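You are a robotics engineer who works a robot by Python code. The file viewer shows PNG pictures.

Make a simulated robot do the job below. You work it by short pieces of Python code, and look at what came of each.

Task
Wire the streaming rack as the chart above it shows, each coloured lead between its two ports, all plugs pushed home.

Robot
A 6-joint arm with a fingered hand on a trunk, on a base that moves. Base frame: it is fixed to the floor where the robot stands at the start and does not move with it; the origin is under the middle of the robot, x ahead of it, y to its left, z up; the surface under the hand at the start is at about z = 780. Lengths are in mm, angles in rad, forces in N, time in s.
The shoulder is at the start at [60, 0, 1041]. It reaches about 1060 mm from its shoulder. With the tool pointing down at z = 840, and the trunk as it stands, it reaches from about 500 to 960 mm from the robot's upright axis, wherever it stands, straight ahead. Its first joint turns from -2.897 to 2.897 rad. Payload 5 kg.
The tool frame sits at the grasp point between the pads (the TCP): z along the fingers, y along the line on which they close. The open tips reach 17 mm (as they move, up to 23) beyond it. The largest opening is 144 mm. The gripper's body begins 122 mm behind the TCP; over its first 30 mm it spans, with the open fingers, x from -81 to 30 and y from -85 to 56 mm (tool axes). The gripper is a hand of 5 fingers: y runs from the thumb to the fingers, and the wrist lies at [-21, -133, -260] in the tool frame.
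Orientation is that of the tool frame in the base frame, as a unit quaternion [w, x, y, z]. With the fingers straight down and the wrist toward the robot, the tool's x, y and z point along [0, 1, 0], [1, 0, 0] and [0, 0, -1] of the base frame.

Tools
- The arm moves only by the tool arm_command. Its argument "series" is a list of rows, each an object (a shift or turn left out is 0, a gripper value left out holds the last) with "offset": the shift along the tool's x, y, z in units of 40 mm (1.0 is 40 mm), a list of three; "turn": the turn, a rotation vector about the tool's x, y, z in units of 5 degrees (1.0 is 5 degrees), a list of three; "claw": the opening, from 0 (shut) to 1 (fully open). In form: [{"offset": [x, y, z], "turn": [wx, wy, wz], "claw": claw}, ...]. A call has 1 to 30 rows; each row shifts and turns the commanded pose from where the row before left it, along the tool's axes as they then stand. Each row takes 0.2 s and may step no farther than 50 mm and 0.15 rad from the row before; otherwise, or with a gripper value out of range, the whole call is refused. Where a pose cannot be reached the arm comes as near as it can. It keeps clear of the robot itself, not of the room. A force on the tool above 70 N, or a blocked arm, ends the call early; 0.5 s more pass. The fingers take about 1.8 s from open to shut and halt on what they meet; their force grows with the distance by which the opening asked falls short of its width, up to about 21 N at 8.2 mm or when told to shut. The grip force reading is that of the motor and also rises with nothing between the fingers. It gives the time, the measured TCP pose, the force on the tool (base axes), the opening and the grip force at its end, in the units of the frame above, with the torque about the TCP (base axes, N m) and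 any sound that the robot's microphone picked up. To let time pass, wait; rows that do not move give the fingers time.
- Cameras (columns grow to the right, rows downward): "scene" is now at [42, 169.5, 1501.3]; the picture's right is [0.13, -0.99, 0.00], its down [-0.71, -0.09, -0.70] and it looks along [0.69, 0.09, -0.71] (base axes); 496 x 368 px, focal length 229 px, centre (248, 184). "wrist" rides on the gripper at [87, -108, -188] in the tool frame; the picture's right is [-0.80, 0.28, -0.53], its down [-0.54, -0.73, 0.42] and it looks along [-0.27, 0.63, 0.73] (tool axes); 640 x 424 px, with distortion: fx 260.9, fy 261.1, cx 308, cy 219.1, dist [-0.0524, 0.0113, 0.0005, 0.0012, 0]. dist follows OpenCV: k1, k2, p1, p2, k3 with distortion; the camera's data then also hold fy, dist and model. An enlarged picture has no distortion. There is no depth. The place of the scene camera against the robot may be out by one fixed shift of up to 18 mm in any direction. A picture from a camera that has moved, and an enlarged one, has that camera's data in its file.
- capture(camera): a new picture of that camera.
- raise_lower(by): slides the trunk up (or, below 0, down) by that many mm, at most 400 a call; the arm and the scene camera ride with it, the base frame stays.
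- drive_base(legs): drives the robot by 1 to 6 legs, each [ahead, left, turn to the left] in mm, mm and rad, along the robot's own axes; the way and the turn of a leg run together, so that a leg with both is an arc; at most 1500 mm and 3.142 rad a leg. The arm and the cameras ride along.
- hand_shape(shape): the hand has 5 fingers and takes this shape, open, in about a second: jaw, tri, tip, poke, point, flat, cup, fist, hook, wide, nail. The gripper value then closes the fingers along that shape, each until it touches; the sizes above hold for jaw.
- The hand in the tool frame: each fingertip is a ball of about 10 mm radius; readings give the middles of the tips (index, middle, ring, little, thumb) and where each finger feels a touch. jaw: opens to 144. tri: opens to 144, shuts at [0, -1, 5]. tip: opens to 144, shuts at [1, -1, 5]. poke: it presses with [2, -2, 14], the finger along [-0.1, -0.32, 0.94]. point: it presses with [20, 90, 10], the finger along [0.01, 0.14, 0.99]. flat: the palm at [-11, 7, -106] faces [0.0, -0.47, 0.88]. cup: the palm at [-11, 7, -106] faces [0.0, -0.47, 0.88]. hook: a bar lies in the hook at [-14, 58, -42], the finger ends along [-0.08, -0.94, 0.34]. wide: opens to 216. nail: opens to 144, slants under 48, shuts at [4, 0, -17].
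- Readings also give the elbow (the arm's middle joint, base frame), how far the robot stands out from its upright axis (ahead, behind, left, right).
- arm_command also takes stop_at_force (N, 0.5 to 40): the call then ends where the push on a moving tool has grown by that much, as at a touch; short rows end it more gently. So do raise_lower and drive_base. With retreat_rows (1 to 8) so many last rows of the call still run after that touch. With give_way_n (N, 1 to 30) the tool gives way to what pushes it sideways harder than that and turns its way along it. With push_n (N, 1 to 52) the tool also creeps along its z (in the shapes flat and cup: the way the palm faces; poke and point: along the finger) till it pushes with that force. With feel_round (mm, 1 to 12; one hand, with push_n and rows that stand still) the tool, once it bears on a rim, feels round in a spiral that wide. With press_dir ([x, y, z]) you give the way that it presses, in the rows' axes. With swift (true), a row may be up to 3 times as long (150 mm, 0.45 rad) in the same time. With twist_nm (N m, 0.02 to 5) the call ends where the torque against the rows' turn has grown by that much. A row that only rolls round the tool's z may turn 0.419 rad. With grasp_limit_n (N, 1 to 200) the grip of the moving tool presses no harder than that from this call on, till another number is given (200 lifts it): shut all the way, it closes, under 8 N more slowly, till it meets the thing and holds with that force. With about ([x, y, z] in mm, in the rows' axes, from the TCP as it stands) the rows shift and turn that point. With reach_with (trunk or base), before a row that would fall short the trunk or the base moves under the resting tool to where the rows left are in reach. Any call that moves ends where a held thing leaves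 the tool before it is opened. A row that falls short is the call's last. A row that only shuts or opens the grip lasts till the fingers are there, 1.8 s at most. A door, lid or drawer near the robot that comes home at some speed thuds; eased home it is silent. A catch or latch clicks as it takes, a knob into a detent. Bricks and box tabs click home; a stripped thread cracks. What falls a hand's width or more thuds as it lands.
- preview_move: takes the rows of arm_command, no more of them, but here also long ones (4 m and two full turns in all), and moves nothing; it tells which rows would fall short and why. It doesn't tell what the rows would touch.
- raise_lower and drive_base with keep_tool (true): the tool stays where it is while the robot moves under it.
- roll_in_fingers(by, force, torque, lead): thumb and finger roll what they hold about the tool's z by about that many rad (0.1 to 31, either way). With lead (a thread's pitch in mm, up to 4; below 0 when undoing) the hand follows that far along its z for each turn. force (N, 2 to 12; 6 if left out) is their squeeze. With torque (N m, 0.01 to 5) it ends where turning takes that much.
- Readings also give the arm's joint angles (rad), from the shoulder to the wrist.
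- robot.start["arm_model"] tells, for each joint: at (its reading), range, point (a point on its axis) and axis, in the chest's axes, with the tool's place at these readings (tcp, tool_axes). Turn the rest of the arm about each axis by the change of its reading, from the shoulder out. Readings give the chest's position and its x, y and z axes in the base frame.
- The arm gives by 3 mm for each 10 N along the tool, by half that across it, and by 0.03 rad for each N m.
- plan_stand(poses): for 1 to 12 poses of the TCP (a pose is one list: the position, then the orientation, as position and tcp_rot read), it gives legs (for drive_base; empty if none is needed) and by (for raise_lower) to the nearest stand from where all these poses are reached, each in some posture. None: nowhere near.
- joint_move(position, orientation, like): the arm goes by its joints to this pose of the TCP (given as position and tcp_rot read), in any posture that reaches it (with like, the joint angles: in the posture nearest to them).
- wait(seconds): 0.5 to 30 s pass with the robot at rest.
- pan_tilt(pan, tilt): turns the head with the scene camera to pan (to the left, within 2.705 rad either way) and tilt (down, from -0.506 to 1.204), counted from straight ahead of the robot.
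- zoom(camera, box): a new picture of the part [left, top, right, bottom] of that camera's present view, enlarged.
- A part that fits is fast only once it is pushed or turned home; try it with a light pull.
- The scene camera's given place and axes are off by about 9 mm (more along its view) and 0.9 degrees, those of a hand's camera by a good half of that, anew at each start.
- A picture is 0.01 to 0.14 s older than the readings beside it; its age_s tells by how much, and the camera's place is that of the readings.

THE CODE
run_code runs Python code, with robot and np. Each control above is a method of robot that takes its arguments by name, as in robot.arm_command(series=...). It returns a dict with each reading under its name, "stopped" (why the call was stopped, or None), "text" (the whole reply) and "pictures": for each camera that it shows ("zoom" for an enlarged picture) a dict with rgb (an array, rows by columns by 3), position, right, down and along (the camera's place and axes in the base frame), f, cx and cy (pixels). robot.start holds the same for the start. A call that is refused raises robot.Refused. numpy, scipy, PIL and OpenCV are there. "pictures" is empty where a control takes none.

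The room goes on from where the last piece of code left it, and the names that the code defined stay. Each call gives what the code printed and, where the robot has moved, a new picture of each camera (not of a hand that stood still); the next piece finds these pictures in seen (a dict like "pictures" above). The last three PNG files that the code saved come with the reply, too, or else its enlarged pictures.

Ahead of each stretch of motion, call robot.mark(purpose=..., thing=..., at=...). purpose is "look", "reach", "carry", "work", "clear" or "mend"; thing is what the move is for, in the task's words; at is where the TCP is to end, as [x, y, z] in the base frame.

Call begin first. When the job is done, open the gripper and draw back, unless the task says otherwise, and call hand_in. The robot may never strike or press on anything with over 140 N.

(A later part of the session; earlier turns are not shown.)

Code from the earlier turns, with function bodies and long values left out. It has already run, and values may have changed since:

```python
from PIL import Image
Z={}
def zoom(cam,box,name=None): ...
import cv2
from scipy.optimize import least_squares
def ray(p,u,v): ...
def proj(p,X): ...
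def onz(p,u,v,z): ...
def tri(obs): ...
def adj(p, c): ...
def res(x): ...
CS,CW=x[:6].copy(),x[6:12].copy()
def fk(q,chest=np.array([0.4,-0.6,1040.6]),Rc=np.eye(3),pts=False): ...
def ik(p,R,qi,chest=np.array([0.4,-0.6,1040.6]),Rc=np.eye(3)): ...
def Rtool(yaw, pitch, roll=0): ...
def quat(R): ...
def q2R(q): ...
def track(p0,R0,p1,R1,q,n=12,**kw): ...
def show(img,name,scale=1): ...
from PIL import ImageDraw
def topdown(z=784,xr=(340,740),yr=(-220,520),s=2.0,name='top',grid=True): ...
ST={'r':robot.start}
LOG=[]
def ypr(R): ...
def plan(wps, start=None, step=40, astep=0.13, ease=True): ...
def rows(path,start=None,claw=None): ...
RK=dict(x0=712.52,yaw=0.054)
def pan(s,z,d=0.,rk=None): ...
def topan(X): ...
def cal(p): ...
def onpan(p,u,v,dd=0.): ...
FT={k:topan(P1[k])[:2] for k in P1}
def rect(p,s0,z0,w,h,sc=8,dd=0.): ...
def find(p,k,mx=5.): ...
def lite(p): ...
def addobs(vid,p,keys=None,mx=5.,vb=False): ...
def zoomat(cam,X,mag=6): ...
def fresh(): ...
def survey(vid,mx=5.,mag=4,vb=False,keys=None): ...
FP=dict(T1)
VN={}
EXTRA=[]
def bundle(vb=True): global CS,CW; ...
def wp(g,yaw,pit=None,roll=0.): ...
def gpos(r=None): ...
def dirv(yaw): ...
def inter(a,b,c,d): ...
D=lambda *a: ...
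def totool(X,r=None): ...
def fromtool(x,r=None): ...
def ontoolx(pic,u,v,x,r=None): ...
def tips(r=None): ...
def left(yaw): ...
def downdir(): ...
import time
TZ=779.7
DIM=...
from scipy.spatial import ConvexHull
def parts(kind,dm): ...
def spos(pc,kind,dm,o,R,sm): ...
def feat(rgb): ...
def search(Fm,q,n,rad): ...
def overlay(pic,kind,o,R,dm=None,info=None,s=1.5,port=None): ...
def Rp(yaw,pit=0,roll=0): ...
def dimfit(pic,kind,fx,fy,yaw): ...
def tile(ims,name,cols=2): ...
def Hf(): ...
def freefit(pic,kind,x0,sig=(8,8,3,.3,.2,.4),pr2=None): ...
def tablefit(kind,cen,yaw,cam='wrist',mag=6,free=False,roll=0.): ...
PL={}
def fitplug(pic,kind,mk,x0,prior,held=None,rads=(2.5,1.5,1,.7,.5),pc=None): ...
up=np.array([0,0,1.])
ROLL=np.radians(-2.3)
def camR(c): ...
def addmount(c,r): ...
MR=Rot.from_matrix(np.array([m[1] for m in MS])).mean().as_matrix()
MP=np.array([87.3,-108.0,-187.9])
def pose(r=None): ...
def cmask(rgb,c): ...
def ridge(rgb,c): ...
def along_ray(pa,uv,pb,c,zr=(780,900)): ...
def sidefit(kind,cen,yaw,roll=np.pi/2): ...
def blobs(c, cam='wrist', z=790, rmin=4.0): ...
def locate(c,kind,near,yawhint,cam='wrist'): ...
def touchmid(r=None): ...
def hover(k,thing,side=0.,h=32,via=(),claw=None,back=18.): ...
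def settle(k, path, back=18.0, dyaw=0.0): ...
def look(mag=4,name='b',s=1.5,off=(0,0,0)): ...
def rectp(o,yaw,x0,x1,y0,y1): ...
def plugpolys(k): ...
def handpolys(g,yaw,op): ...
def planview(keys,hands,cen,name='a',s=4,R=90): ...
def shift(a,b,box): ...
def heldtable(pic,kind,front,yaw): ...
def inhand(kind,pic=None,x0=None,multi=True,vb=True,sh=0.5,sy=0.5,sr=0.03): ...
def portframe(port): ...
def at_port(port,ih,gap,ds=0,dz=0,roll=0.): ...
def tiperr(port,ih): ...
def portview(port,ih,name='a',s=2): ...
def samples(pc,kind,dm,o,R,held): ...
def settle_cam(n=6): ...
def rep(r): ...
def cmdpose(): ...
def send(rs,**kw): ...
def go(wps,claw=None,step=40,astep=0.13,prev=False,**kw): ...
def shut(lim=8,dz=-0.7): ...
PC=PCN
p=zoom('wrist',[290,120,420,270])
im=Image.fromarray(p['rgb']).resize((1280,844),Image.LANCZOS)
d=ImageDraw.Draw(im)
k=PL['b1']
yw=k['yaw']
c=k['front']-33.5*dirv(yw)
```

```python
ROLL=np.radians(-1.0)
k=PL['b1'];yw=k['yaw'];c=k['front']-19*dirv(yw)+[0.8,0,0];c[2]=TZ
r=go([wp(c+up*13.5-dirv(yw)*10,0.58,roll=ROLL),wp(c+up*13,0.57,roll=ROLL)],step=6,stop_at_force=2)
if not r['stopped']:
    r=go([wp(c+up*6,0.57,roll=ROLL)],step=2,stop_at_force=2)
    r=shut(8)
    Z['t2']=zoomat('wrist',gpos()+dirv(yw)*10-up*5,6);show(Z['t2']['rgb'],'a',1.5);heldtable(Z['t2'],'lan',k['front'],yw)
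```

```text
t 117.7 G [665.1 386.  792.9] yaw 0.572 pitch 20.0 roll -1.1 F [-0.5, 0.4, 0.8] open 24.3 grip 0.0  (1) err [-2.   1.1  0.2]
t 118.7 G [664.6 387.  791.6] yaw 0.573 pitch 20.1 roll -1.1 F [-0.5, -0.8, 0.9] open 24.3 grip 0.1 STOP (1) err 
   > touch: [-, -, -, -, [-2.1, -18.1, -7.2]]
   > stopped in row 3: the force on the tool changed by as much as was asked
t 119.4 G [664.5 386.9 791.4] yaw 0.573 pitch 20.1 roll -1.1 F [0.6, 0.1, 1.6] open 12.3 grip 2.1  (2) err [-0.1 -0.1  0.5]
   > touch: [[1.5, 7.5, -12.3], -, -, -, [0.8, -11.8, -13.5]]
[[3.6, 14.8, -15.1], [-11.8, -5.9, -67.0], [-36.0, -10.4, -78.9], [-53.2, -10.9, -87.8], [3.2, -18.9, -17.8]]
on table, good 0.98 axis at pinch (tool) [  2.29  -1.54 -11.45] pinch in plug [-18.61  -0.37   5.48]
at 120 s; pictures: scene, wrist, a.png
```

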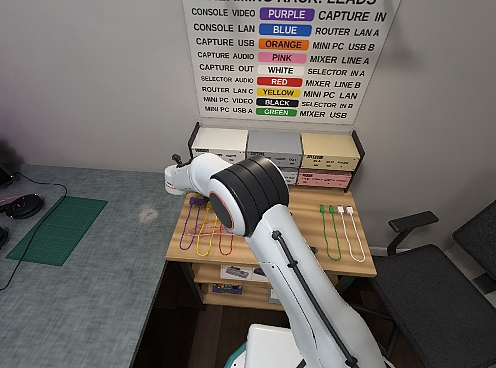

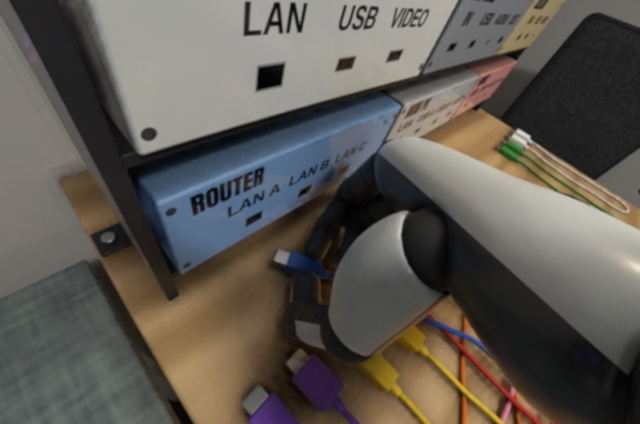

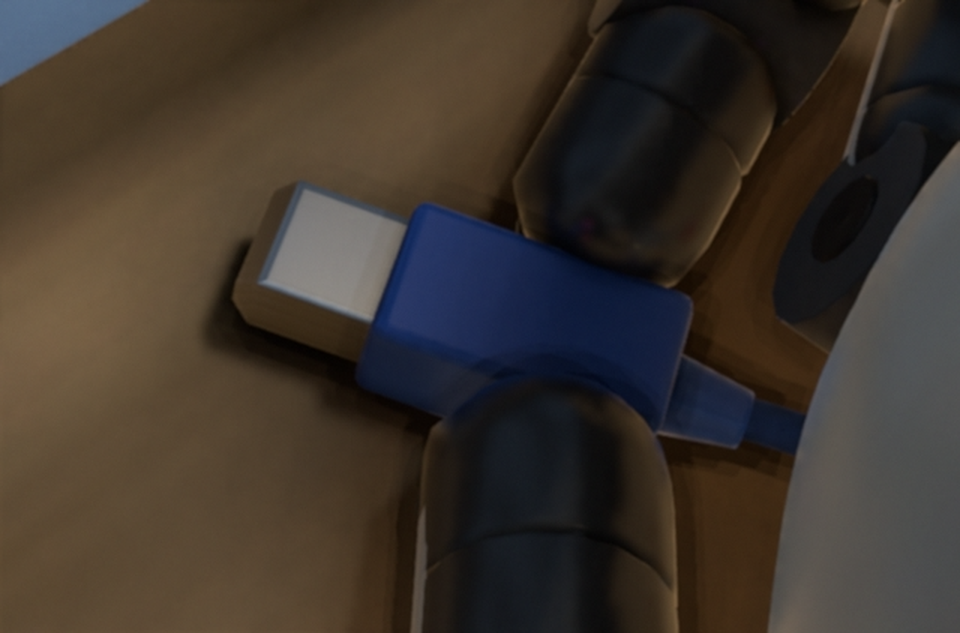

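```python
bundle(False)
robot.mark(purpose='carry',thing='blue plug to ROUTER LAN A',at=[688,420,824])
X0=[-18.6,-0.3,5.5,0,0,0.017]
IH=inhand('lan',pic=Z['t2'],x0=X0)
gg=gpos();st=cmdpose()
path=[st,st]+plan([wp(gg+[-4,0,14],0.5,roll=ROLL),wp([660,405,828],0.2,roll=ROLL),at_port('rt_a',IH,8)],start=st,step=14,astep=0.08)
r=send(rows(path,start=st,claw=0))
IH=inhand('lan',x0=X0);tiperr('rt_a',IH);portview('rt_a',IH);print(r['fingertips'])
```

```text
cost 107.6 720 CS [ -0.0066   0.0057  -0.0071  -6.7638  -2.234  -13.8383] 
CW [-0.0044 -0.0036  0.0076  4.8364  1.6054  1.6055] sd [0.0006 0.0008 0.001  0.5147 0.599  0.9927] 
 {'x0': np.float64(715.910398076361), 'yaw': np.float64(0.04871251590913519)} 0.3695369168100771 rows 930.0224271483077 835.1801866872368
inhand [-18.63  -0.38   5.56] deg [ 1.43 -0.28  0.6 ] good 0.98
t 122.5 G [664.3 414.5 839.7] yaw 0.023 pitch 20.2 roll -0.7 F [-0.5, 0.0, -0.9] open 9.2 grip 3.9  (3) err [ 1.8 -2.4 -0.6]
   > touch: [[4.1, 6.6, -15.7], -, -, -, [3.0, -9.5, -17.7]]
inhand [-18.82  -0.35   5.57] deg [ 1.21 -3.3   1.19] good 0.87
tip vs port (in, left, up) [-6.44 -2.6  -2.32] angles [-0.29 -3.11  0.48]
[[4.1, 13.8, -14.4], [-12.1, -3.0, -82.9], [-36.0, -6.6, -92.2], [-53.3, -8.4, -99.7], [2.9, -18.9, -18.5]]
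at 125 s; pictures: scene, wrist, a.png
```

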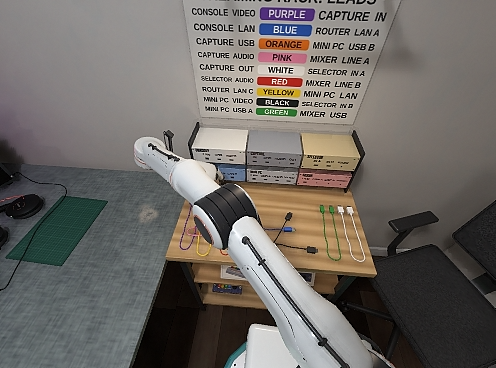

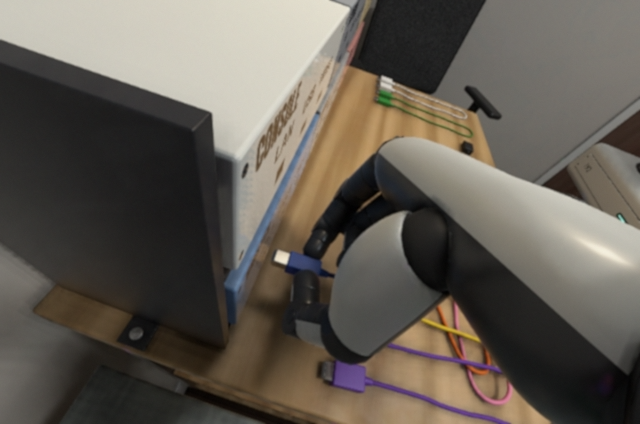

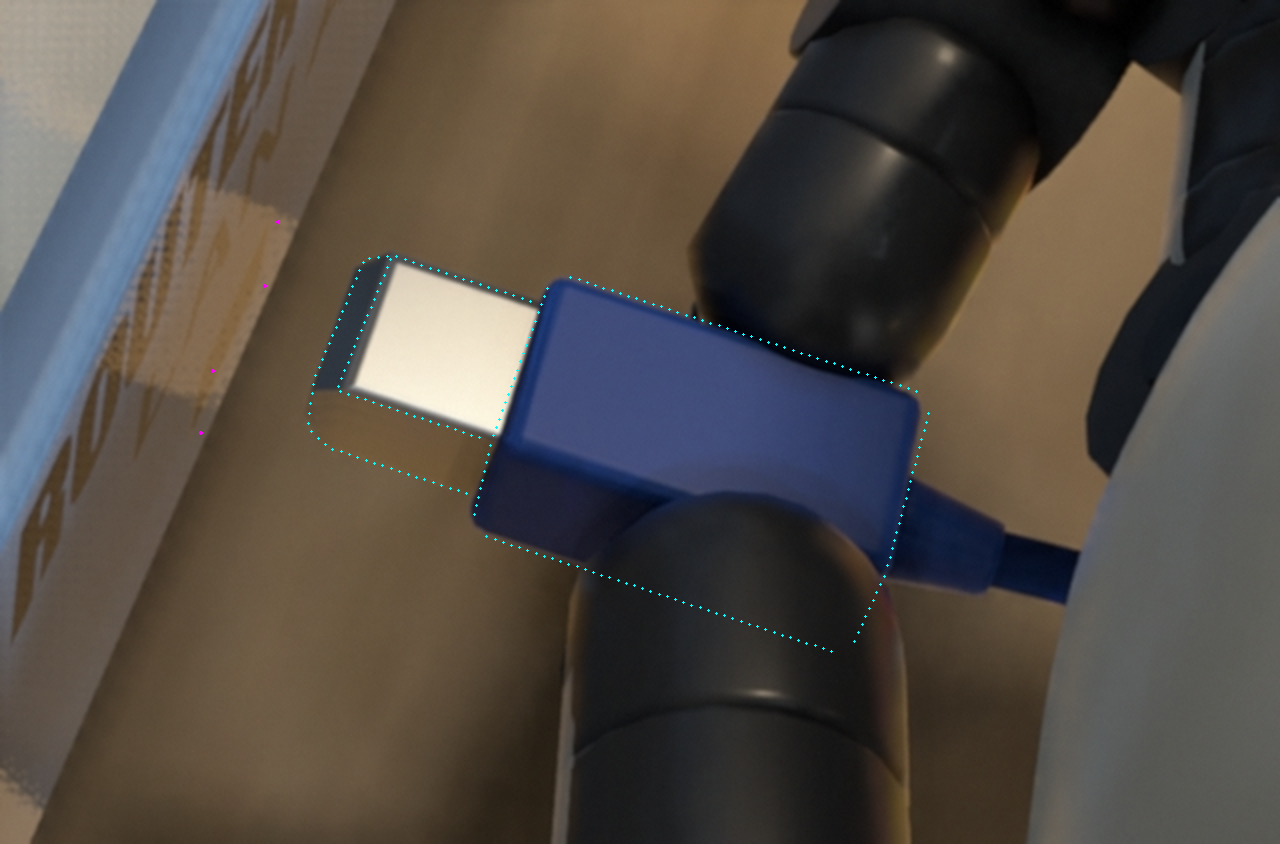

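```python
def dims(pic,kind,front,yaw,held=None):
    K=['L','W','H','sw','sh','sl'];d0=np.array([DIM[kind][k] for k in K])
    def mk(x):
        dm=dict(DIM[kind]);dm.update(zip(K,x[3:]));return np.array([x[0],x[1],TZ+DIM[kind]['H']/2]),Rp(x[2]),dm
    x,inf=fitplug(pic,kind,mk,np.r_[front[:2],yaw,d0],lambda x:(x[3:]-d0)/np.array([1,.7,.5,.4,.3,1]),held=held,rads=(2,1.5,1,.7,.5,.4))
    print(kind,x,inf['good']);return dict(zip(K,x[3:]))
d=dims(Z['t2'],'lan',PL['b1']['front'],0.59,lambda x:-18.6);dims(Z['t1'],'lan',[541,19],-0.95,lambda x:-18);dims(Z['b1v'],'lan',[531,-14],-1.32)
DIM['lan'].update(d)
inhand('lan',pic=Z['t2'],x0=X0,sh=5,sy=2)
for pic in(IH['pic'],): inhand('lan',pic=pic,x0=X0,sh=5,sy=2,sr=.2);IH=inhand('lan',pic=pic,x0=X0,sh=1,sr=.06)
tiperr('rt_a',IH)
```

```text
lan [681.79 395.59   0.56  27.52  14.6   13.27  11.34   8.13  13.08] 0.4935897435897436
lan [542.5   19.    -0.95  27.58  14.27  13.21  11.54   8.    12.86] 0.9096774193548387
lan [531.86 -14.36  -1.32  27.93  14.85  13.4   11.25   8.27  12.99] 0.9873949579831933
inhand [-18.55  -0.8    4.7 ] deg [ 1.19 -1.11  0.62] good 0.99
inhand [-18.62   0.23   5.96] deg [ 3.   -0.23  4.56] good 0.98
inhand [-18.62  -0.25   5.55] deg [ 2.79 -0.55  1.69] good 0.98
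tip vs port (in, left, up) [-6.27 -1.75 -0.79] angles [ 1.33 -0.38  0.98]
at 125 s; pictures: none, as the robot has not moved
```

```python
def nudge(port,ih,gap,ds=0,dz=0,rot=True,roll=0.,**kw):
    st=pose();w=at_port(port,ih,gap,ds,dz,roll)
    if not rot:
        o,R=portframe(port);tip=o+R@[-gap,ds,dz];w=(tip-st[1]@(ih['o']+ih['R']@[DIM[ih['kind']]['sl'],0,0]),ypr(st[1]))
    return send(rows(plan([w],start=st,step=4,astep=0.05),start=st),**kw)
def feed(dist,step=2.,**kw):
    n=max(int(np.ceil(abs(dist)/step)),1);v=pose()[1].T@dirv(RK['yaw'])*dist/n/40
    return send([{'offset':[float(a) for a in v]} for i in range(n)],**kw)
r=nudge('rt_a',IH,2.5);e=tiperr('rt_a',IH)
if abs(e[1])>0.6 or abs(e[2])>0.6:
    r=nudge('rt_a',IH,1.8,rot=False);e=tiperr('rt_a',IH)
IH=inhand('lan',x0=X0,sh=1,sr=.06);portview('rt_a',IH,'a',1.5);e=tiperr('rt_a',IH)
r=feed(-e[0]+8,stop_at_force=3);tiperr('rt_a',IH);look(6,'b',1.5,off=(10,0,-5))
```

```text
t 126.0 G [667.7 417.1 840.3] yaw 0.000 pitch 20.6 roll -1.5 F [-0.2, -0.1, -1.1] open 9.7 grip 3.6  (2) err [ 1.6 -2.5 -0.6]
   > touch: [[3.7, 6.2, -15.5], -, -, -, [3.4, -8.9, -18.1]]
tip vs port (in, left, up) [-2.75 -0.15 -0.01] angles [0.02 0.03 0.18]
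inhand [-18.75  -0.26   5.54] deg [ 2.75 -1.12  1.81] good 0.97
tip vs port (in, left, up) [-2.68 -0.16 -0.31] angles [-0.04 -0.54  0.3 ]
t 128.6 G [678.4 418.8 840.4] yaw 0.001 pitch 20.6 roll -1.5 F [-1.5, 0.2, 0.4] open 9.1 grip 3.2  (2) err [ 1.6 -1.4 -0.5]
   > touch: [[3.4, 5.4, -16.6], -, -, -, [5.5, -10.1, -15.1]]
tip vs port (in, left, up) [ 8.08  1.03 -0.16] angles [-0.02 -0.56  0.27]
at 131 s; pictures: scene, wrist, a.png, b.png
```

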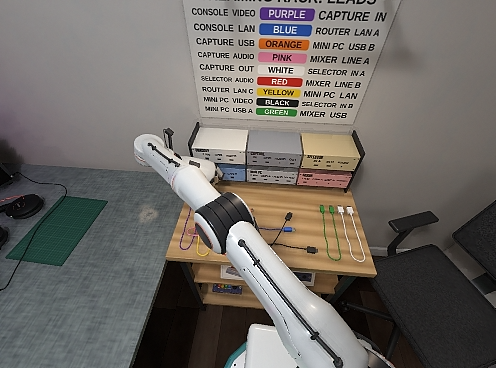

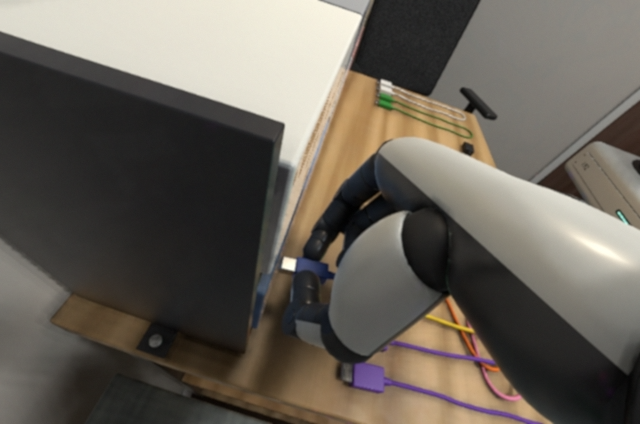

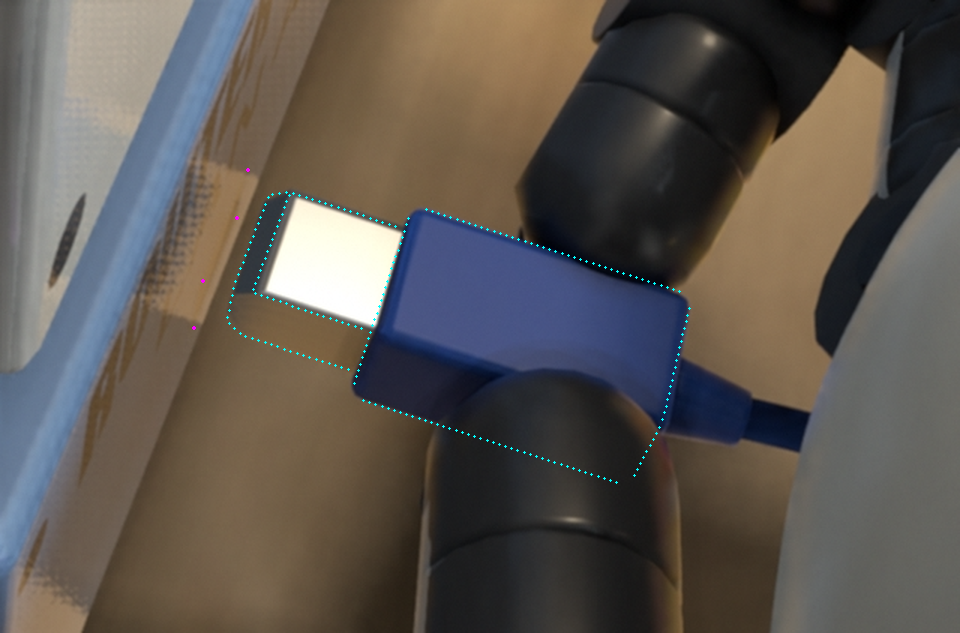

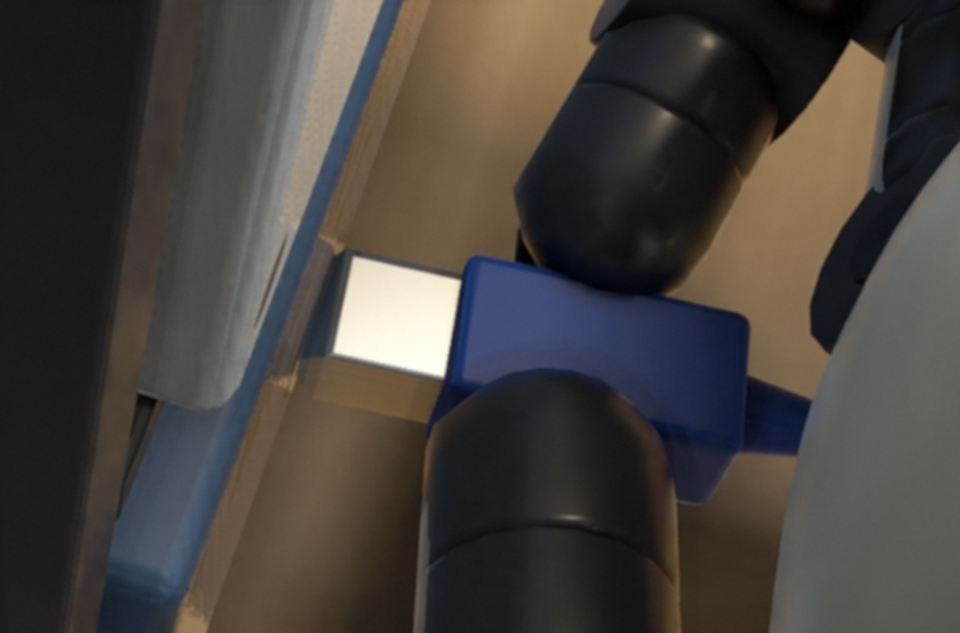

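```python
fresh();pic=zoomat('wrist',gpos()+pose()[1]@Hf()@[10,0,-5],6);Z['miss']=pic
best=None
for px in(-10,-12):
    for pit in(-.15,-.3,-.45):
        for h in(5.5,8):
            i=inhand('lan',pic=pic,x0=[px,-0.8,h,0.1,pit,0.02],sh=3,sy=.5,sr=.1,multi=False,vb=False)
            if best is None or i['good']>best['good']: best=i
IH=best;print(IH['x'][:3],np.degrees(IH['x'][3:]),IH['good']);tiperr('rt_a',IH);portview('rt_a',IH,'a',2)
p=zoomat('scene',pan(*FT['rt_a']),6);show(p['rgb'],'b',2)
```

```text
[-11.93  -0.75   7.95] [ 5.95 -5.6   3.94] 0.9379310344827586
tip vs port (in, left, up) [ 0.46  3.01 -4.53] angles [ 3.05 -5.13  2.37]
at 131 s; pictures: a.png, b.png
```

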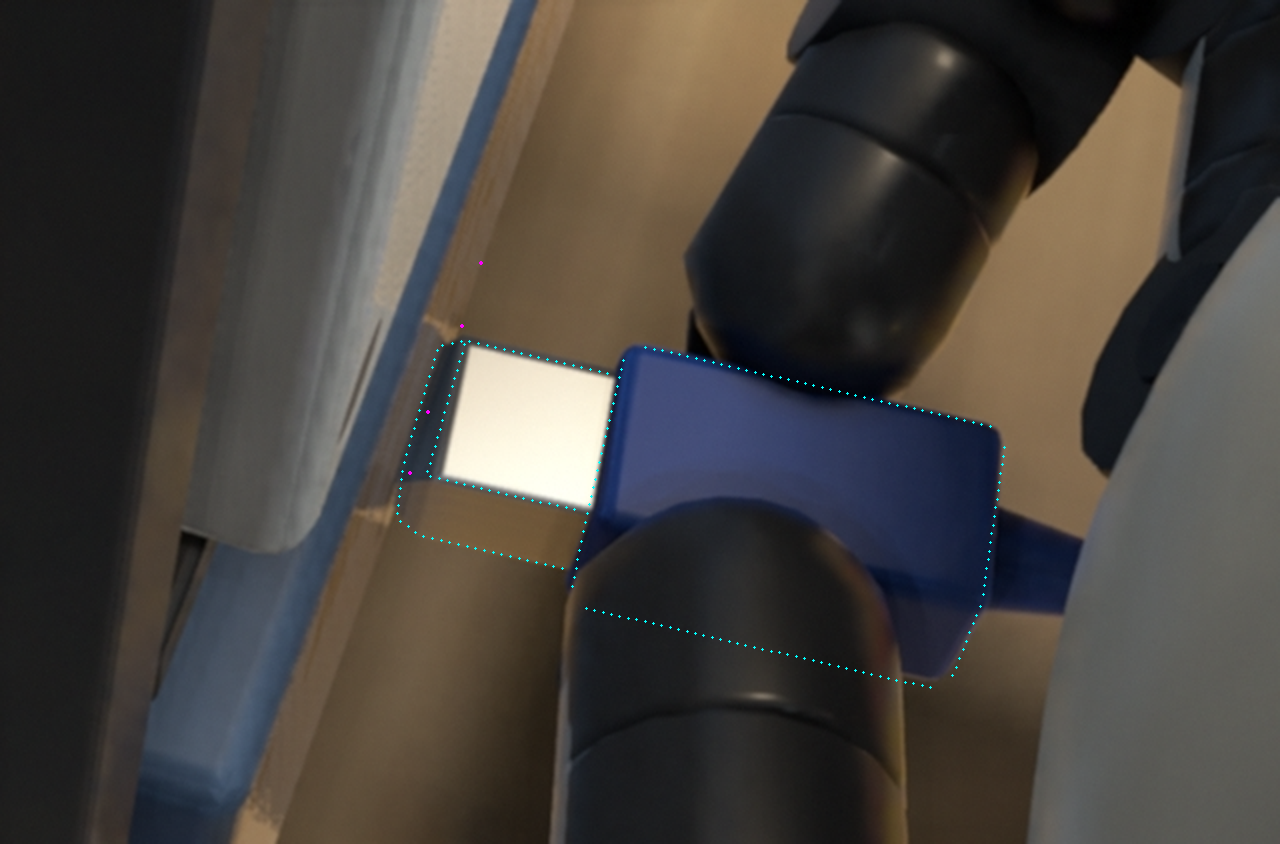

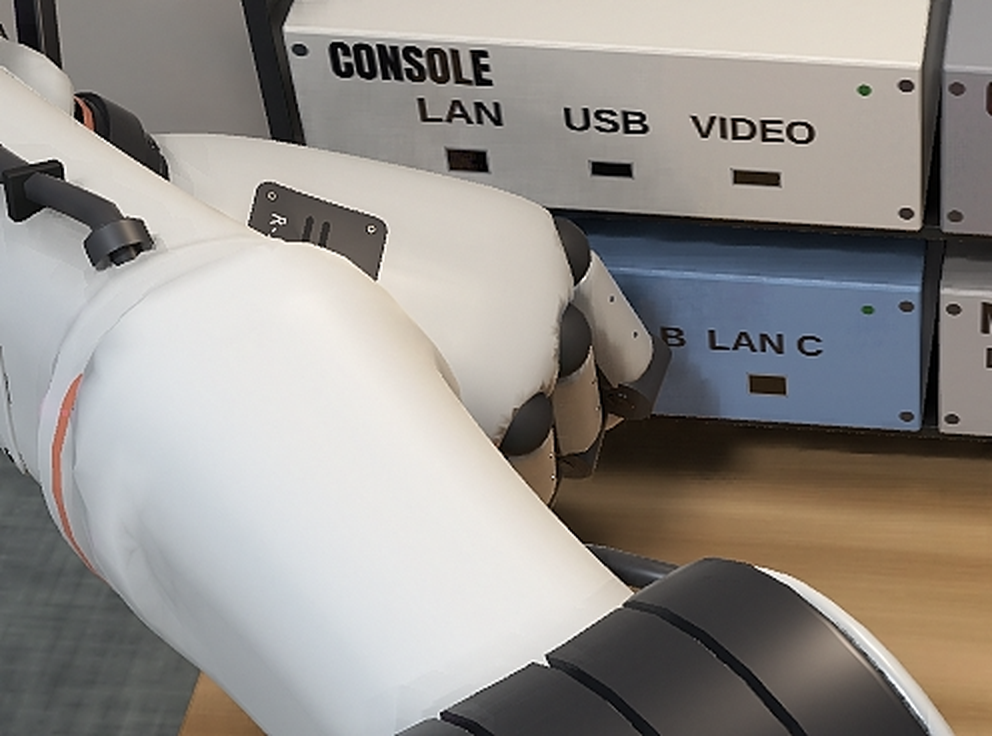

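```python
def calv(p,vid=None): return adj(p,CW+(VN[vid] if vid in VN else 0))
def multifit(pics,kind,front,yaw,free=('L','W','H')):
    d0=np.array([DIM[kind][k] for k in free]);x=np.r_[front[:2],TZ,yaw,d0]
    def mk(x):
        dm=dict(DIM[kind]);dm.update(zip(free,x[4:]));return np.array([x[0],x[1],x[2]+dm['H']/2]),Rp(x[3]),dm
    Fs=[feat(p['rgb']) for p,_ in pics];pcs=[calv(p,v) for p,v in pics]
    for rad in (3,2.5,2,1.5,1,.7,.5):
        o,R,dm=mk(x);D=[]
        for Fm,pc in zip(Fs,pcs):
            sm=samples(pc,kind,dm,o,R,None);q,n,sc=spos(pc,kind,dm,o,R,sm);uv,w=search(Fm,q,n,max(rad*sc,2));D.append((pc,sm,uv,n,w,sc))
        def f(x,det=False):
            o,R,dm=mk(x);r=[]
            for pc,sm,uv,n,w,sc in D:
                e=((spos(pc,kind,dm,o,R,sm)[0]-uv)*n).sum(1)/sc
                if det: r.append(round(float((abs(e)<.3).mean()),2));continue
                e=e/max(.2,rad*.25);r.append(.5*w*np.sign(e)*np.sqrt(np.log1p(e*e)))
            return r if det else np.r_[np.concatenate(r),(x[4:]-d0)/1.]
        x=least_squares(f,x,x_scale='jac',max_nfev=20).x
    print(kind,x,f(x,True));return x
EXTRA.clear();bundle(False)
multifit([(Z['w2w'],'w2'),(Z['w1b'],'w1'),(Z['wpM'],'w0')],'hdmi',[648,-121],0.08)
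multifit([(Z['w2g'],'w2'),(Z['w1b'],'w1'),(Z['wpM'],'w0')],'usb',[644,-86.5],0.03)
multifit([(Z['w5a'],'w5'),(Z['w7a'],'w7'),(Z['wpL'],'w0')],'lan',FP['y2']+[14,0,0],0.03)
multifit([(Z['w5a'],'w5'),(Z['w7a'],'w7'),(Z['wpL'],'w0')],'usb',FP['o1']+14*dirv(-1.12),-1.12)
multifit([(Z['w5b'],'w5'),(Z['w7a'],'w7'),(Z['wpL'],'w0')],'aud',FP['r1']+[14,0,0],0.05,free=('L','W','sl'))
zs=[]
for r in LOG:
    t=r.get('touch')
    if t:
        for i in(0,4):
            if isinstance(t[i],(list,tuple)): zs.append((r['time'],i,round(fromtool(t[i],r)[2],1)))
print(type(LOG[-1].get('touch')),LOG[-1].get('touch'),[z for z in zs if z[2]<783])
```

```text
cost 105.9 717 CS [ -0.0066   0.0058  -0.007   -6.7334  -1.0907 -12.7964] 
CW [-0.0045 -0.0035  0.0078  4.2403  2.5014  2.982 ] sd [0.0006 0.0008 0.001  0.7464 1.0325 1.5957] 
 {'x0': np.float64(716.1359347311358), 'yaw': np.float64(0.04846434691061215)} 0.41123136307635966 rows 928.2057040761304 833.3199083057721
hdmi [ 648.7  -121.5   776.07    0.08   28.04   20.12   12.12] [0.88, 0.42, 0.73]
usb [644.13 -87.53 775.14   0.03  27.22  14.62  11.16] [0.84, 0.44, 0.41]
lan [593.   357.45 779.24   0.06  27.33  15.16  12.26] [0.8, 0.91, 0.66]
usb [584.87 229.02 779.05  -1.08  27.79  15.56   9.55] [0.83, 0.89, 0.51]
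aud [606.36 337.09 777.25   0.08  28.    11.49  12.86] [0.96, 1.0, 0.62]
<class 'list'> [[3.4, 5.4, -16.6], None, None, None, [5.5, -10.1, -15.1]] [(17.4, 0, np.float64(779.7)), (34.9, 0, np.float64(780.5)), (46.1, 4, np.float64(779.8)), (88.0, 4, np.float64(780.2)), (110.5, 4, np.float64(779.8)), (111.8, 4, np.float64(779.3)), (116.3, 4, np.float64(779.3)), (118.7, 4, np.float64(781.0))]
at 131 s; pictures: none, as the robot has not moved
```

```python
def crop(p,box,s): return Image.fromarray(p['rgb']).crop(box).resize((int((box[2]-box[0])*s),int((box[3]-box[1])*s)),Image.BICUBIC)
g=lambda im:Image.fromarray((255*(np.array(im)/255.)**0.7).astype(np.uint8))
ims=[g(crop(Z['t2'],(140,100,300,260),3.5)),g(crop(Z['w5b'],(225,215,325,315),5.6)),g(crop(Z['w2g'],(90,250,250,410),3.5)),g(crop(Z['w2w'],(80,240,240,400),3.5))]
tile(ims,'a')
ims=[]
for k in('rt_b','rt_c','con_lan','pc_b','pc_vid','mx_a'):
    p=zoomat('scene',pan(*FT[k]),6);print(k,find(p,k));ims.append(Image.fromarray(rect(p,*FT[k],24,16,12)[0]))
tile(ims,'b',3)
with np.printoptions(precision=4):
    for v in VN: print(v,VN[v])
```

```text
rt_b None
rt_c (np.float64(174.50576017584615), np.float64(833.3053866498154), np.float64(12.875), np.float64(9.0))
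con_lan (np.float64(270.18936802401316), np.float64(928.1691050827927), np.float64(13.25), np.float64(9.375))
pc_b (np.float64(-12.547051129697529), np.float64(833.3255854015963), np.float64(13.625), np.float64(5.875))
pc_vid (np.float64(-60.29410437720859), np.float64(833.3474635495373), np.float64(15.5), np.float64(6.0))
mx_a (np.float64(-175.18416703622646), np.float64(833.3625736138503), np.float64(4.625), np.float64(4.5))
w0 [ 0.0003 -0.0002  0.0005 -0.1286  0.1484  0.315 ]
w1 [ 0.0009 -0.0006  0.0005  0.84   -0.3426 -0.2718]
w2 [-0.0001 -0.0001 -0.0001 -0.0485  0.0885 -0.0795]
w5 [-0.0004  0.0004  0.0008  0.3595 -0.9674  0.2547]
w6 [-0.0003  0.0007  0.0002 -0.0903  0.4865 -0.5962]
w7 [ 0.0008 -0.0009 -0.001  -0.4698  0.5108  0.9817]
w8 [-0.0002  0.0007 -0.0008  0.1892 -0.0457 -0.3102]
w12 [-0.0012 -0.0001 -0.     -0.4371 -0.0795 -0.0242]
at 131 s; pictures: a.png, b.png
```

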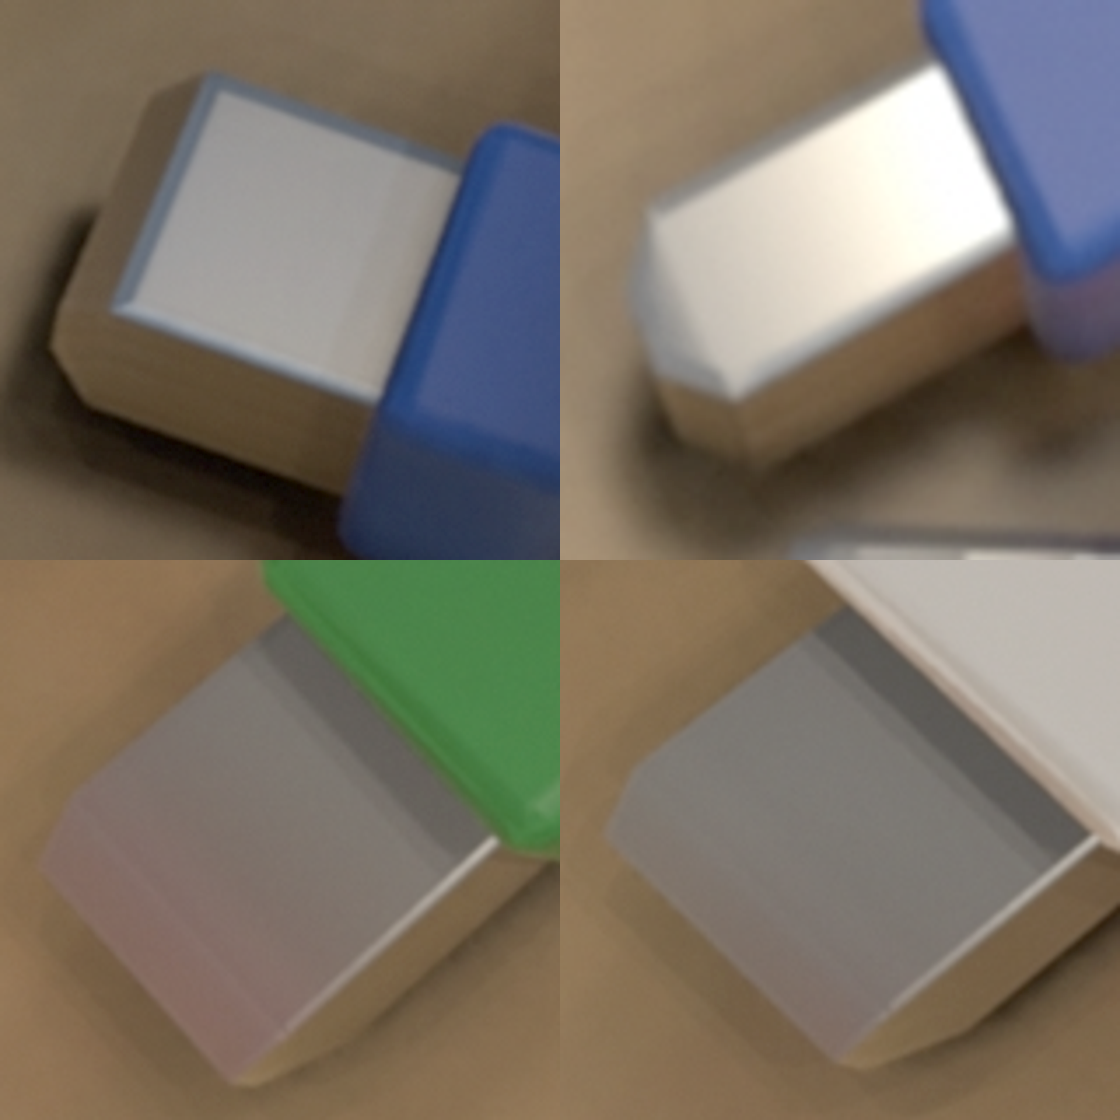

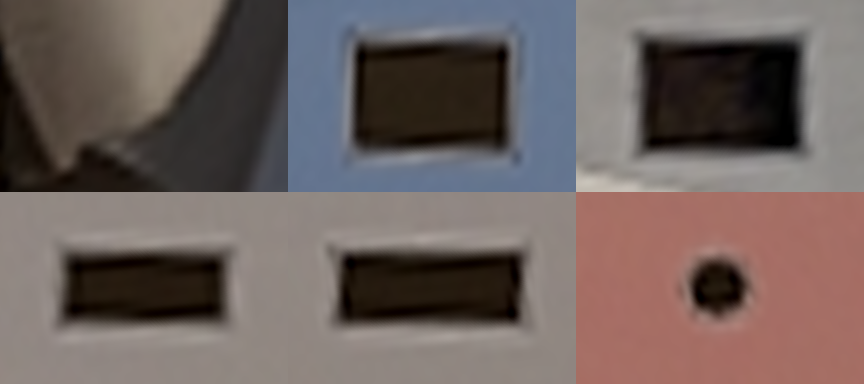

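```python
EXTRA.append(lambda cs,cw,rk,F,Q:np.array([(Q['w1'][2]-TZ-11.7)/0.7,(Q['g2'][2]-TZ-9.6)/1.0,(Q['b1'][2]-TZ-13)/1]))
bundle(False)
def parts(kind,dm):
    L,W,H,r=dm['L'],dm['W'],dm['H'],dm['r']
    if kind=='aud':
        a=np.arange(24)*np.pi/12;c=np.stack([0*a,np.cos(a),np.sin(a)],1);ex=np.array([1.,0,0])
        return np.r_[c*(W/2-r)-ex*r,c*(W/2-r)-ex*(L-r)],np.r_[c*dm['sw']/2,c*dm['sw']/2+ex*(dm['sl']-dm['ch']),c*(dm['sw']/2-dm['cy'])+ex*dm['sl']]
    B=np.array([(x,y,z) for x in(-r,-L+r) for y in(W/2-r,-W/2+r) for z in(H/2-r,-H/2+r)])
    S=np.array([(x,sy*(dm['sw']/2-k),sz*(dm['sh']/2-kz)) for x,k,kz in((0,0,0),(dm['sl']-dm['ch'],0,0),(dm['sl'],dm['cy'],dm['cz'])) for sy in(1,-1) for sz in(1,-1)])
    return B,S
DIM['lan'].update(cy=.1,cz=2.,ch=2.);DIM['usb'].update(cy=.1,cz=1.6,ch=2.);DIM['hdmi'].update(cy=.1,cz=1.6,ch=2.);DIM['aud'].update(cy=1.,ch=1.5,W=11.5,H=11.5,sl=13)
DIM['lan'].update(dims(Z['t2'],'lan',[680,396.5],0.59,lambda x:-18.6))
inhand('lan',pic=Z['t2'],x0=X0,sh=5,sy=2)
X1=[-12,-0.6,7.5,0.1,-.1,0.05]
inhand('lan',pic=Z['miss'],x0=X1,sh=5,sy=2,sr=.1)
r=feed(-3.5,grasp_limit_n=14)
IH=inhand('lan',x0=X1,sh=2,sy=.4,sr=.1);tiperr('rt_a',IH);portview('rt_a',IH,'a',1.5)
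```

```text
cost 107.6 720 CS [ -0.0066   0.0057  -0.0071  -6.7636  -2.2336 -13.8372] 
CW [-0.0044 -0.0036  0.0076  4.8363  1.6054  1.6066] sd [0.0006 0.0008 0.001  0.5147 0.5991 0.9927] 
 {'x0': np.float64(715.9103570700223), 'yaw': np.float64(0.04871101531164964)} 0.36953638765118874 rows 930.0216101566899 835.179410089854
lan [679.8  398.75   0.6   27.98  14.57  13.28  11.8    8.    13.17] 0.9811320754716981
inhand [-18.62  -0.43   5.42] deg [ 1.09 -0.69  0.77] good 0.99
inhand [-11.14  -0.24   8.33] deg [8.39 0.16 5.41] good 0.87
t 132.1 G [674.  418.2 840.5] yaw 0.000 pitch 20.6 roll -1.5 F [-0.5, -1.1, -0.4] open 8.4 grip 5.9  (1) err [ 0.7 -1.8 -0.4]
   > touch: [[4.2, 4.6, -16.4], -, -, -, [4.6, -11.3, -15.8]]
inhand [-11.61  -0.56   7.35] deg [7.62 4.66 4.82] good 0.86
tip vs port (in, left, up) [-2.96  3.54  0.7 ] angles [4.98 5.08 3.29]
at 132 s; pictures: scene, wrist, a.png
```

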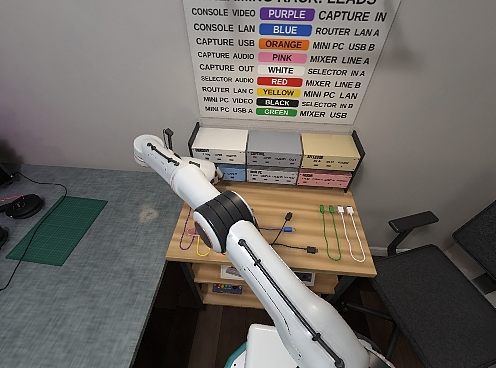

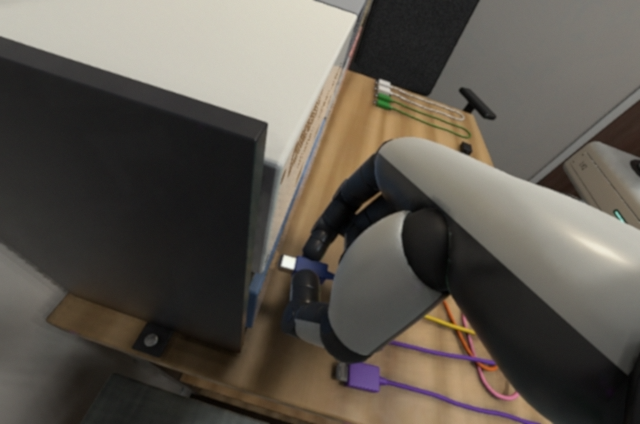

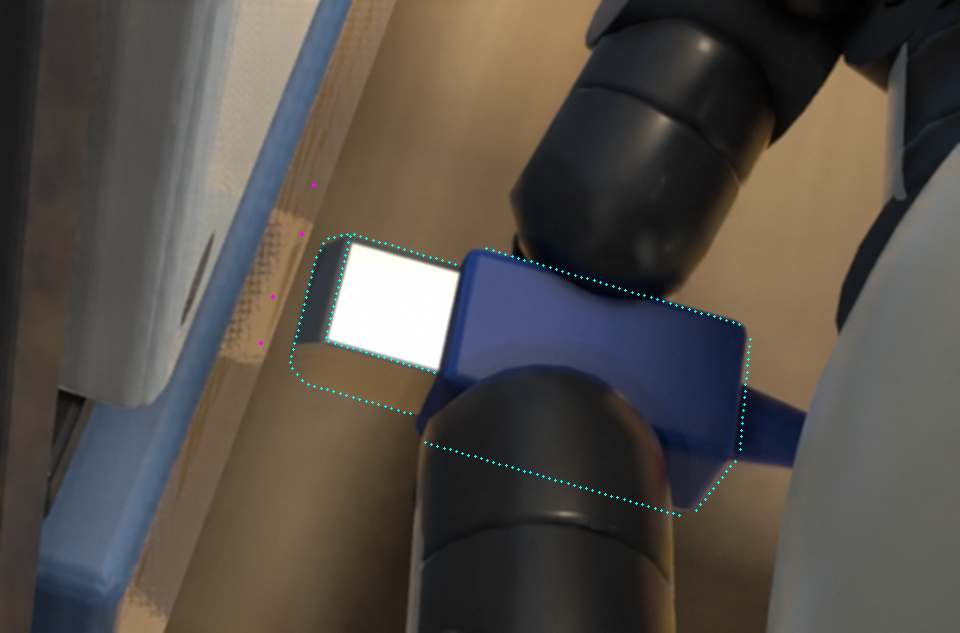

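```python
OCC={'c':None}
def caps(pic,shape,W):
    Rt=camR(pic)@MR.T;p=pic['position']-Rt@MP;pc=cal(pic);out=[]
    if shape=='nail': S=[(np.array([3,-W/2-11.5,-18.])+np.array([0,-30,-10])*t,11.8) for t in np.linspace(0,1,8)]+[(np.array([4,W/2+6.5,-15.5])+np.array([0,22,-6])*t,9.5) for t in np.linspace(0,1,5)]
    else: S=[(np.array([.6,-W/2-10,4.5])+np.array([0,-12,-27])*t,12+2*t) for t in np.linspace(0,1,5)]+[(np.array([.6,-W/2-22,-22.5])+np.array([0,-5,-35])*t,14) for t in np.linspace(0,1,6)]+[(np.array([1,W/2+7,5.5])+np.array([0,9,-22])*t,9.5) for t in np.linspace(0,1,5)]
    for c,r in S:
        X=p+Rt@c;out.append((proj(pc,X)[0],(r+0.6)*pc['f']/((X-pc['position'])@pc['along'])))
    return out
def samples(pc,kind,dm,o,R,held):
    B,S=parts(kind,dm);ub,us=proj(pc,o+B@R.T),proj(pc,o+S@R.T);out=[]
    sc=pc['f']/((o-pc['position'])@pc['along']);hb,hs=ConvexHull(ub).vertices,ConvexHull(us).vertices
    cam=R.T@(pc['position']-o)
    ins=lambda u,h,q:cv2.pointPolygonTest(u[h].astype(np.float32),(float(q[0]),float(q[1])),True)
    for pt,V,u,h in((0,B,ub,hb),(1,S,us,hs)):
        ed=[(h[a],h[(a+1)%len(h)],0) for a in range(len(h))]
        if pt==1 and kind!='aud':
            for e in((0,4),(2,6),(4,6)):
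                if not any({e[0],e[1]}=={a,b} for a,b,_ in ed): ed.append((e[0],e[1],1))
        for i,j,ty in ed:
            ln=np.linalg.norm(u[i]-u[j])/sc;n=max(int(ln/0.6),1)
            if ln<0.3: continue
            dv=(u[j]-u[i])/ln/sc;nn=np.array([dv[1],-dv[0]])
            for t in (np.arange(n)+.5)/n:
                q=u[i]*(1-t)+u[j]*t;X=V[i]*(1-t)+V[j]*t
                if pt==0:
                    q=q+nn*dm['r']*sc
                    if cam[0]>3 and ins(us,hs,q)>-0.5*sc and not(abs(V[i][0]-V[j][0])<1 and X[2]>dm['H']/2-1.5 and cam[0]<25): continue
                    if X[0]<-dm['L']+1.5 and abs(X[1])<5.5 and abs(V[i][0]-V[j][0])<1 and (cam[0]<-dm['L']-3 or X[2]<2 or kind=='aud'): continue
                else:
                    if X[0]<0.8 or (cam[0]<=0 and ins(ub,hb,q)>-(dm['r']+0.8)*sc): continue
                    if OCC.get('xmax') is not None and X[0]>OCC['xmax']: continue
                if held is not None and OCC['c'] is not None and any(np.linalg.norm(q-c)<r for c,r in OCC['c']): continue
                out.append((pt,i,j,t,ty))
    return out
def inhand(kind,pic=None,x0=None,multi=True,vb=True,sh=1.,sy=0.5,sr=0.06,shape=None):
    if pic is None: fresh();pic=zoomat('wrist',gpos()+pose()[1]@Hf()@[8,0,-5],6)
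    Rt=camR(pic)@MR.T;p=pic['position']-Rt@MP;c=PC;dm=DIM[kind];H=Hf()
    OCC['c']=caps(pic,shape or ST['r']['shape'],dm['W'])
    def loc(x):
        R=H@Rp(*x[3:6]);return c-R@x[:3],R
    def mk(x):
        o,R=loc(x);return p+Rt@o,Rt@R,dm
    x0=np.array(x0,float)
    pr=lambda x:np.array([(x[0]-x0[0])/8,(x[1]-x0[1])/sy,(x[2]-x0[2])/sh,x[3]/0.2,x[4]/0.3,(x[5]-x0[5])/(sr if kind!='aud' else 0.002)])*2
    best=None
    for dx,dp in (((0,0),(0,-.1),(0,.1),(-3,0),(3,0),(-3,.2),(3,-.2)) if multi else ((0,0),)):
        x,inf=fitplug(pic,kind,mk,x0+[dx,0,0,0,dp,0],pr,held=lambda x:x[0],rads=(2.5,1.5,1,.7,.5,.4))
        inf['score']=float((np.exp(-(inf['e']/0.2)**2)*inf['w']).mean())
        if vb>1: print('   ',x[:3],np.degrees(x[3:]),inf['good'],inf['score'])
        if best is None or inf['score']>best[1]['score']: best=(x,inf)
        if inf['good']>0.96 and vb<2: break
    x,inf=best;o,R=loc(x)
    if vb: print('inhand',x[:3],'deg',np.degrees(x[3:]),'good %.2f'%inf['good'])
    return dict(x=x,o=o,R=R,kind=kind,im=overlay(pic,kind,*mk(x),inf),pic=pic,good=inf['good'])
t0=time.time();IH=inhand('lan',pic=IH['pic'],x0=X1,sh=4,sy=1.5,sr=.15,vb=2);print(time.time()-t0);tiperr('rt_a',IH);IH['im'].save('a.png')
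i=inhand('lan',pic=Z['t2'],x0=X0,sh=4,sy=1.5,sr=.15,vb=2);i['im'].save('b.png')
```

```text
[-11.41   0.7    9.06] [8.26 5.2  5.57] 0.896551724137931 0.772832380106481
    [-11.41   0.69   9.06] [8.25 5.18 5.48] 0.903448275862069 0.784039806847326
    [-11.42   0.69   9.05] [8.22 5.11 5.54] 0.903448275862069 0.7819982830509289
    [-11.41   0.69   9.06] [8.24 5.19 5.48] 0.8958333333333334 0.7830583887310492
    [-12.34  -0.34   7.63] [ -1.72 -13.42   5.58] 0.7350993377483444 0.5647076608700586
    [-14.2   -1.53   5.75] [ 3.96 -3.83  8.76] 0.6242774566473989 0.480709110753198
    [-12.36  -0.37   7.57] [ -1.69 -13.4    5.52] 0.75 0.5669723911204638
inhand [-11.41   0.69   9.06] deg [8.25 5.18 5.48] good 0.90
2.8646981716156006
tip vs port (in, left, up) [-2.88  2.78 -0.87] angles [5.63 5.59 3.94]
    [-18.63  -0.41   5.47] [ 1.14 -0.68  0.29] 0.9880952380952381 0.9149159807936097
    [-18.63  -0.41   5.47] [ 1.14 -0.7   0.28] 0.9880952380952381 0.9153539891597211
    [-18.63  -0.41   5.46] [ 1.13 -0.71  0.29] 0.9880952380952381 0.9153309215770895
    [-18.63  -0.41   5.46] [ 1.14 -0.7   0.31] 0.9880952380952381 0.9149392902627805
    [-18.63  -0.4    5.48] [ 1.12 -0.71  0.33] 0.9880952380952381 0.9158482443373905
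    [-18.63  -0.4    5.48] [ 1.14 -0.69  0.32] 0.9880952380952381 0.9158189883066976
    [-18.62  -0.41   5.48] [ 1.09 -0.74  0.3 ] 0.9940476190476191 0.9178390656532537
inhand [-18.62  -0.41   5.48] deg [ 1.09 -0.74  0.3 ] good 0.99
at 132 s; pictures: a.png, b.png
```

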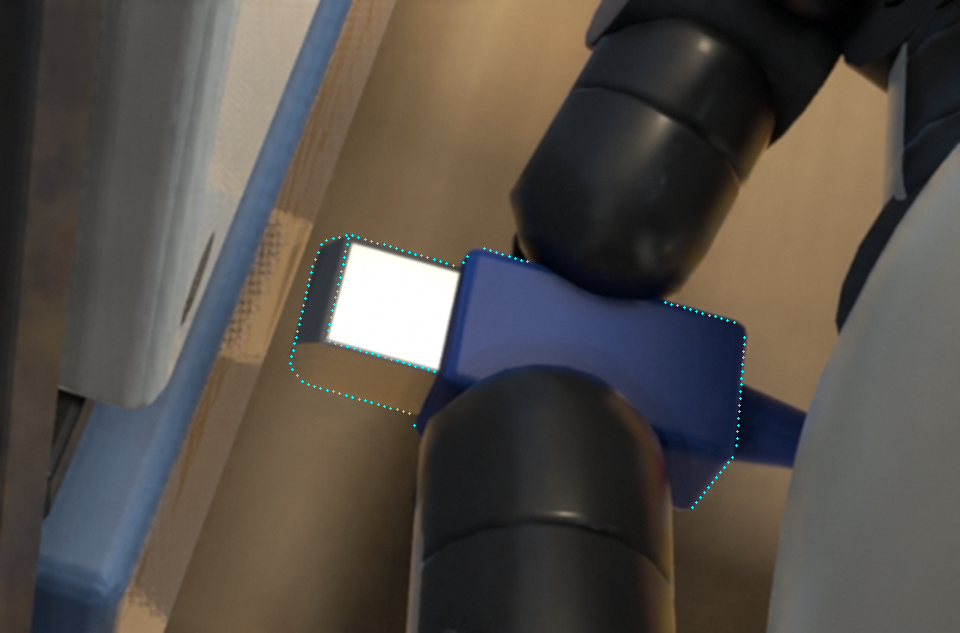

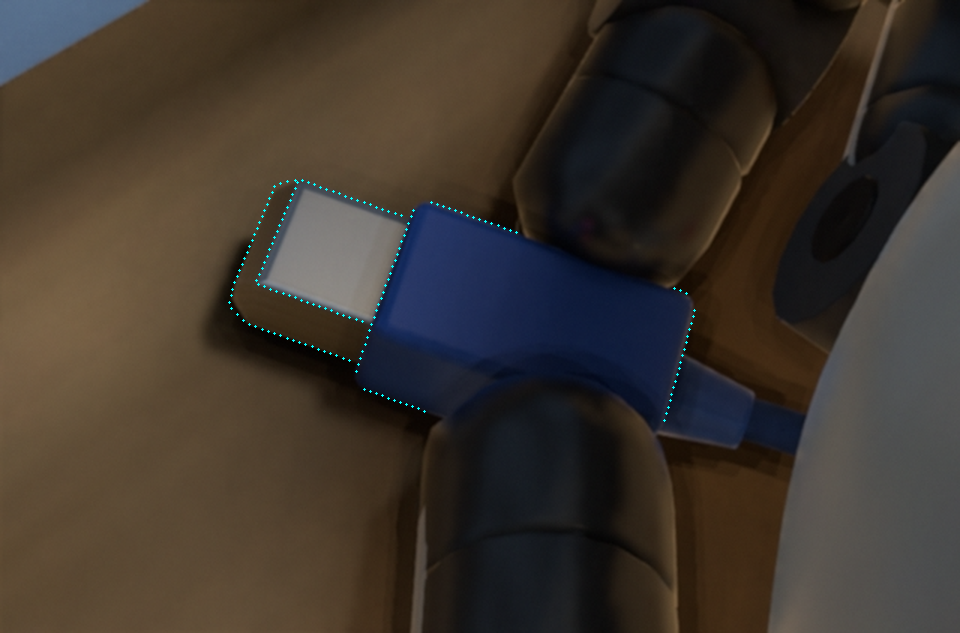

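```python
def place(port,ih,gap,ds=0,dz=0,drot=(0,0,0),**kw):
    st=pose();o,R=portframe(port);tip=o+R@[-gap,ds,dz];a=np.array(ypr(st[1]))+drot;Rt=Rtool(*a)
    w=(tip-Rt@(ih['o']+ih['R']@[DIM[ih['kind']]['sl'],0,0]),a)
    return send(rows(plan([w],start=st,step=4,astep=0.05),start=st),**kw)
def slide(ds,dz=0.,push=2.,n=10,pre=4,post=3,**kw):
    R=pose()[1];v=R.T@(left(RK['yaw'])*ds+up*dz)/n/40
    rs=[{}]*pre+[{'offset':[float(a) for a in v]}]*n+[{}]*post
    return send(rs,push_n=push,press_dir=[float(a) for a in R.T@dirv(RK['yaw'])],**kw)
r=place('rt_a',IH,1.0,1.7,0,drot=(0,0,-0.05));tiperr('rt_a',IH)
r=slide(-3.0);tiperr('rt_a',IH)
IH2=inhand('lan',x0=IH['x'],sh=4,sy=1.5,sr=.15,multi=False);tiperr('rt_a',IH2);portview('rt_a',IH2,'a',1.5)
```

```text
t 133.3 G [677.  417.3 843. ] yaw -0.003 pitch 20.7 roll -4.4 F [0.8, 0.6, -0.7] open 8.5 grip 6.2  (1) err [ 1.8 -2.1  1. ]
   > touch: [[3.6, 5.6, -15.7], -, -, -, [3.8, -9.1, -14.2]]
tip vs port (in, left, up) [0.08 1.28 1.36] angles [5.71 5.19 1.  ]
t 137.2 G [680.1 415.1 843.2] yaw -0.003 pitch 20.8 roll -4.3 F [-2.0, 1.6, -1.4] open 8.2 grip 12.1  (1) err 
   > mean force: [-1.5, 0.8, -0.98]
   > touch: [[3.7, 6.1, -15.9], -, -, -, [4.2, -10.3, -14.1]]
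tip vs port (in, left, up) [ 3.07 -1.05  1.72] angles [5.73 5.34 1.11]
inhand [-10.98   1.34   9.83] deg [10.69  0.71  6.53] good 0.93
tip vs port (in, left, up) [ 2.01 -0.72 -1.12] angles [7.82 0.7  2.18]
at 137 s; pictures: scene, wrist, a.png
```

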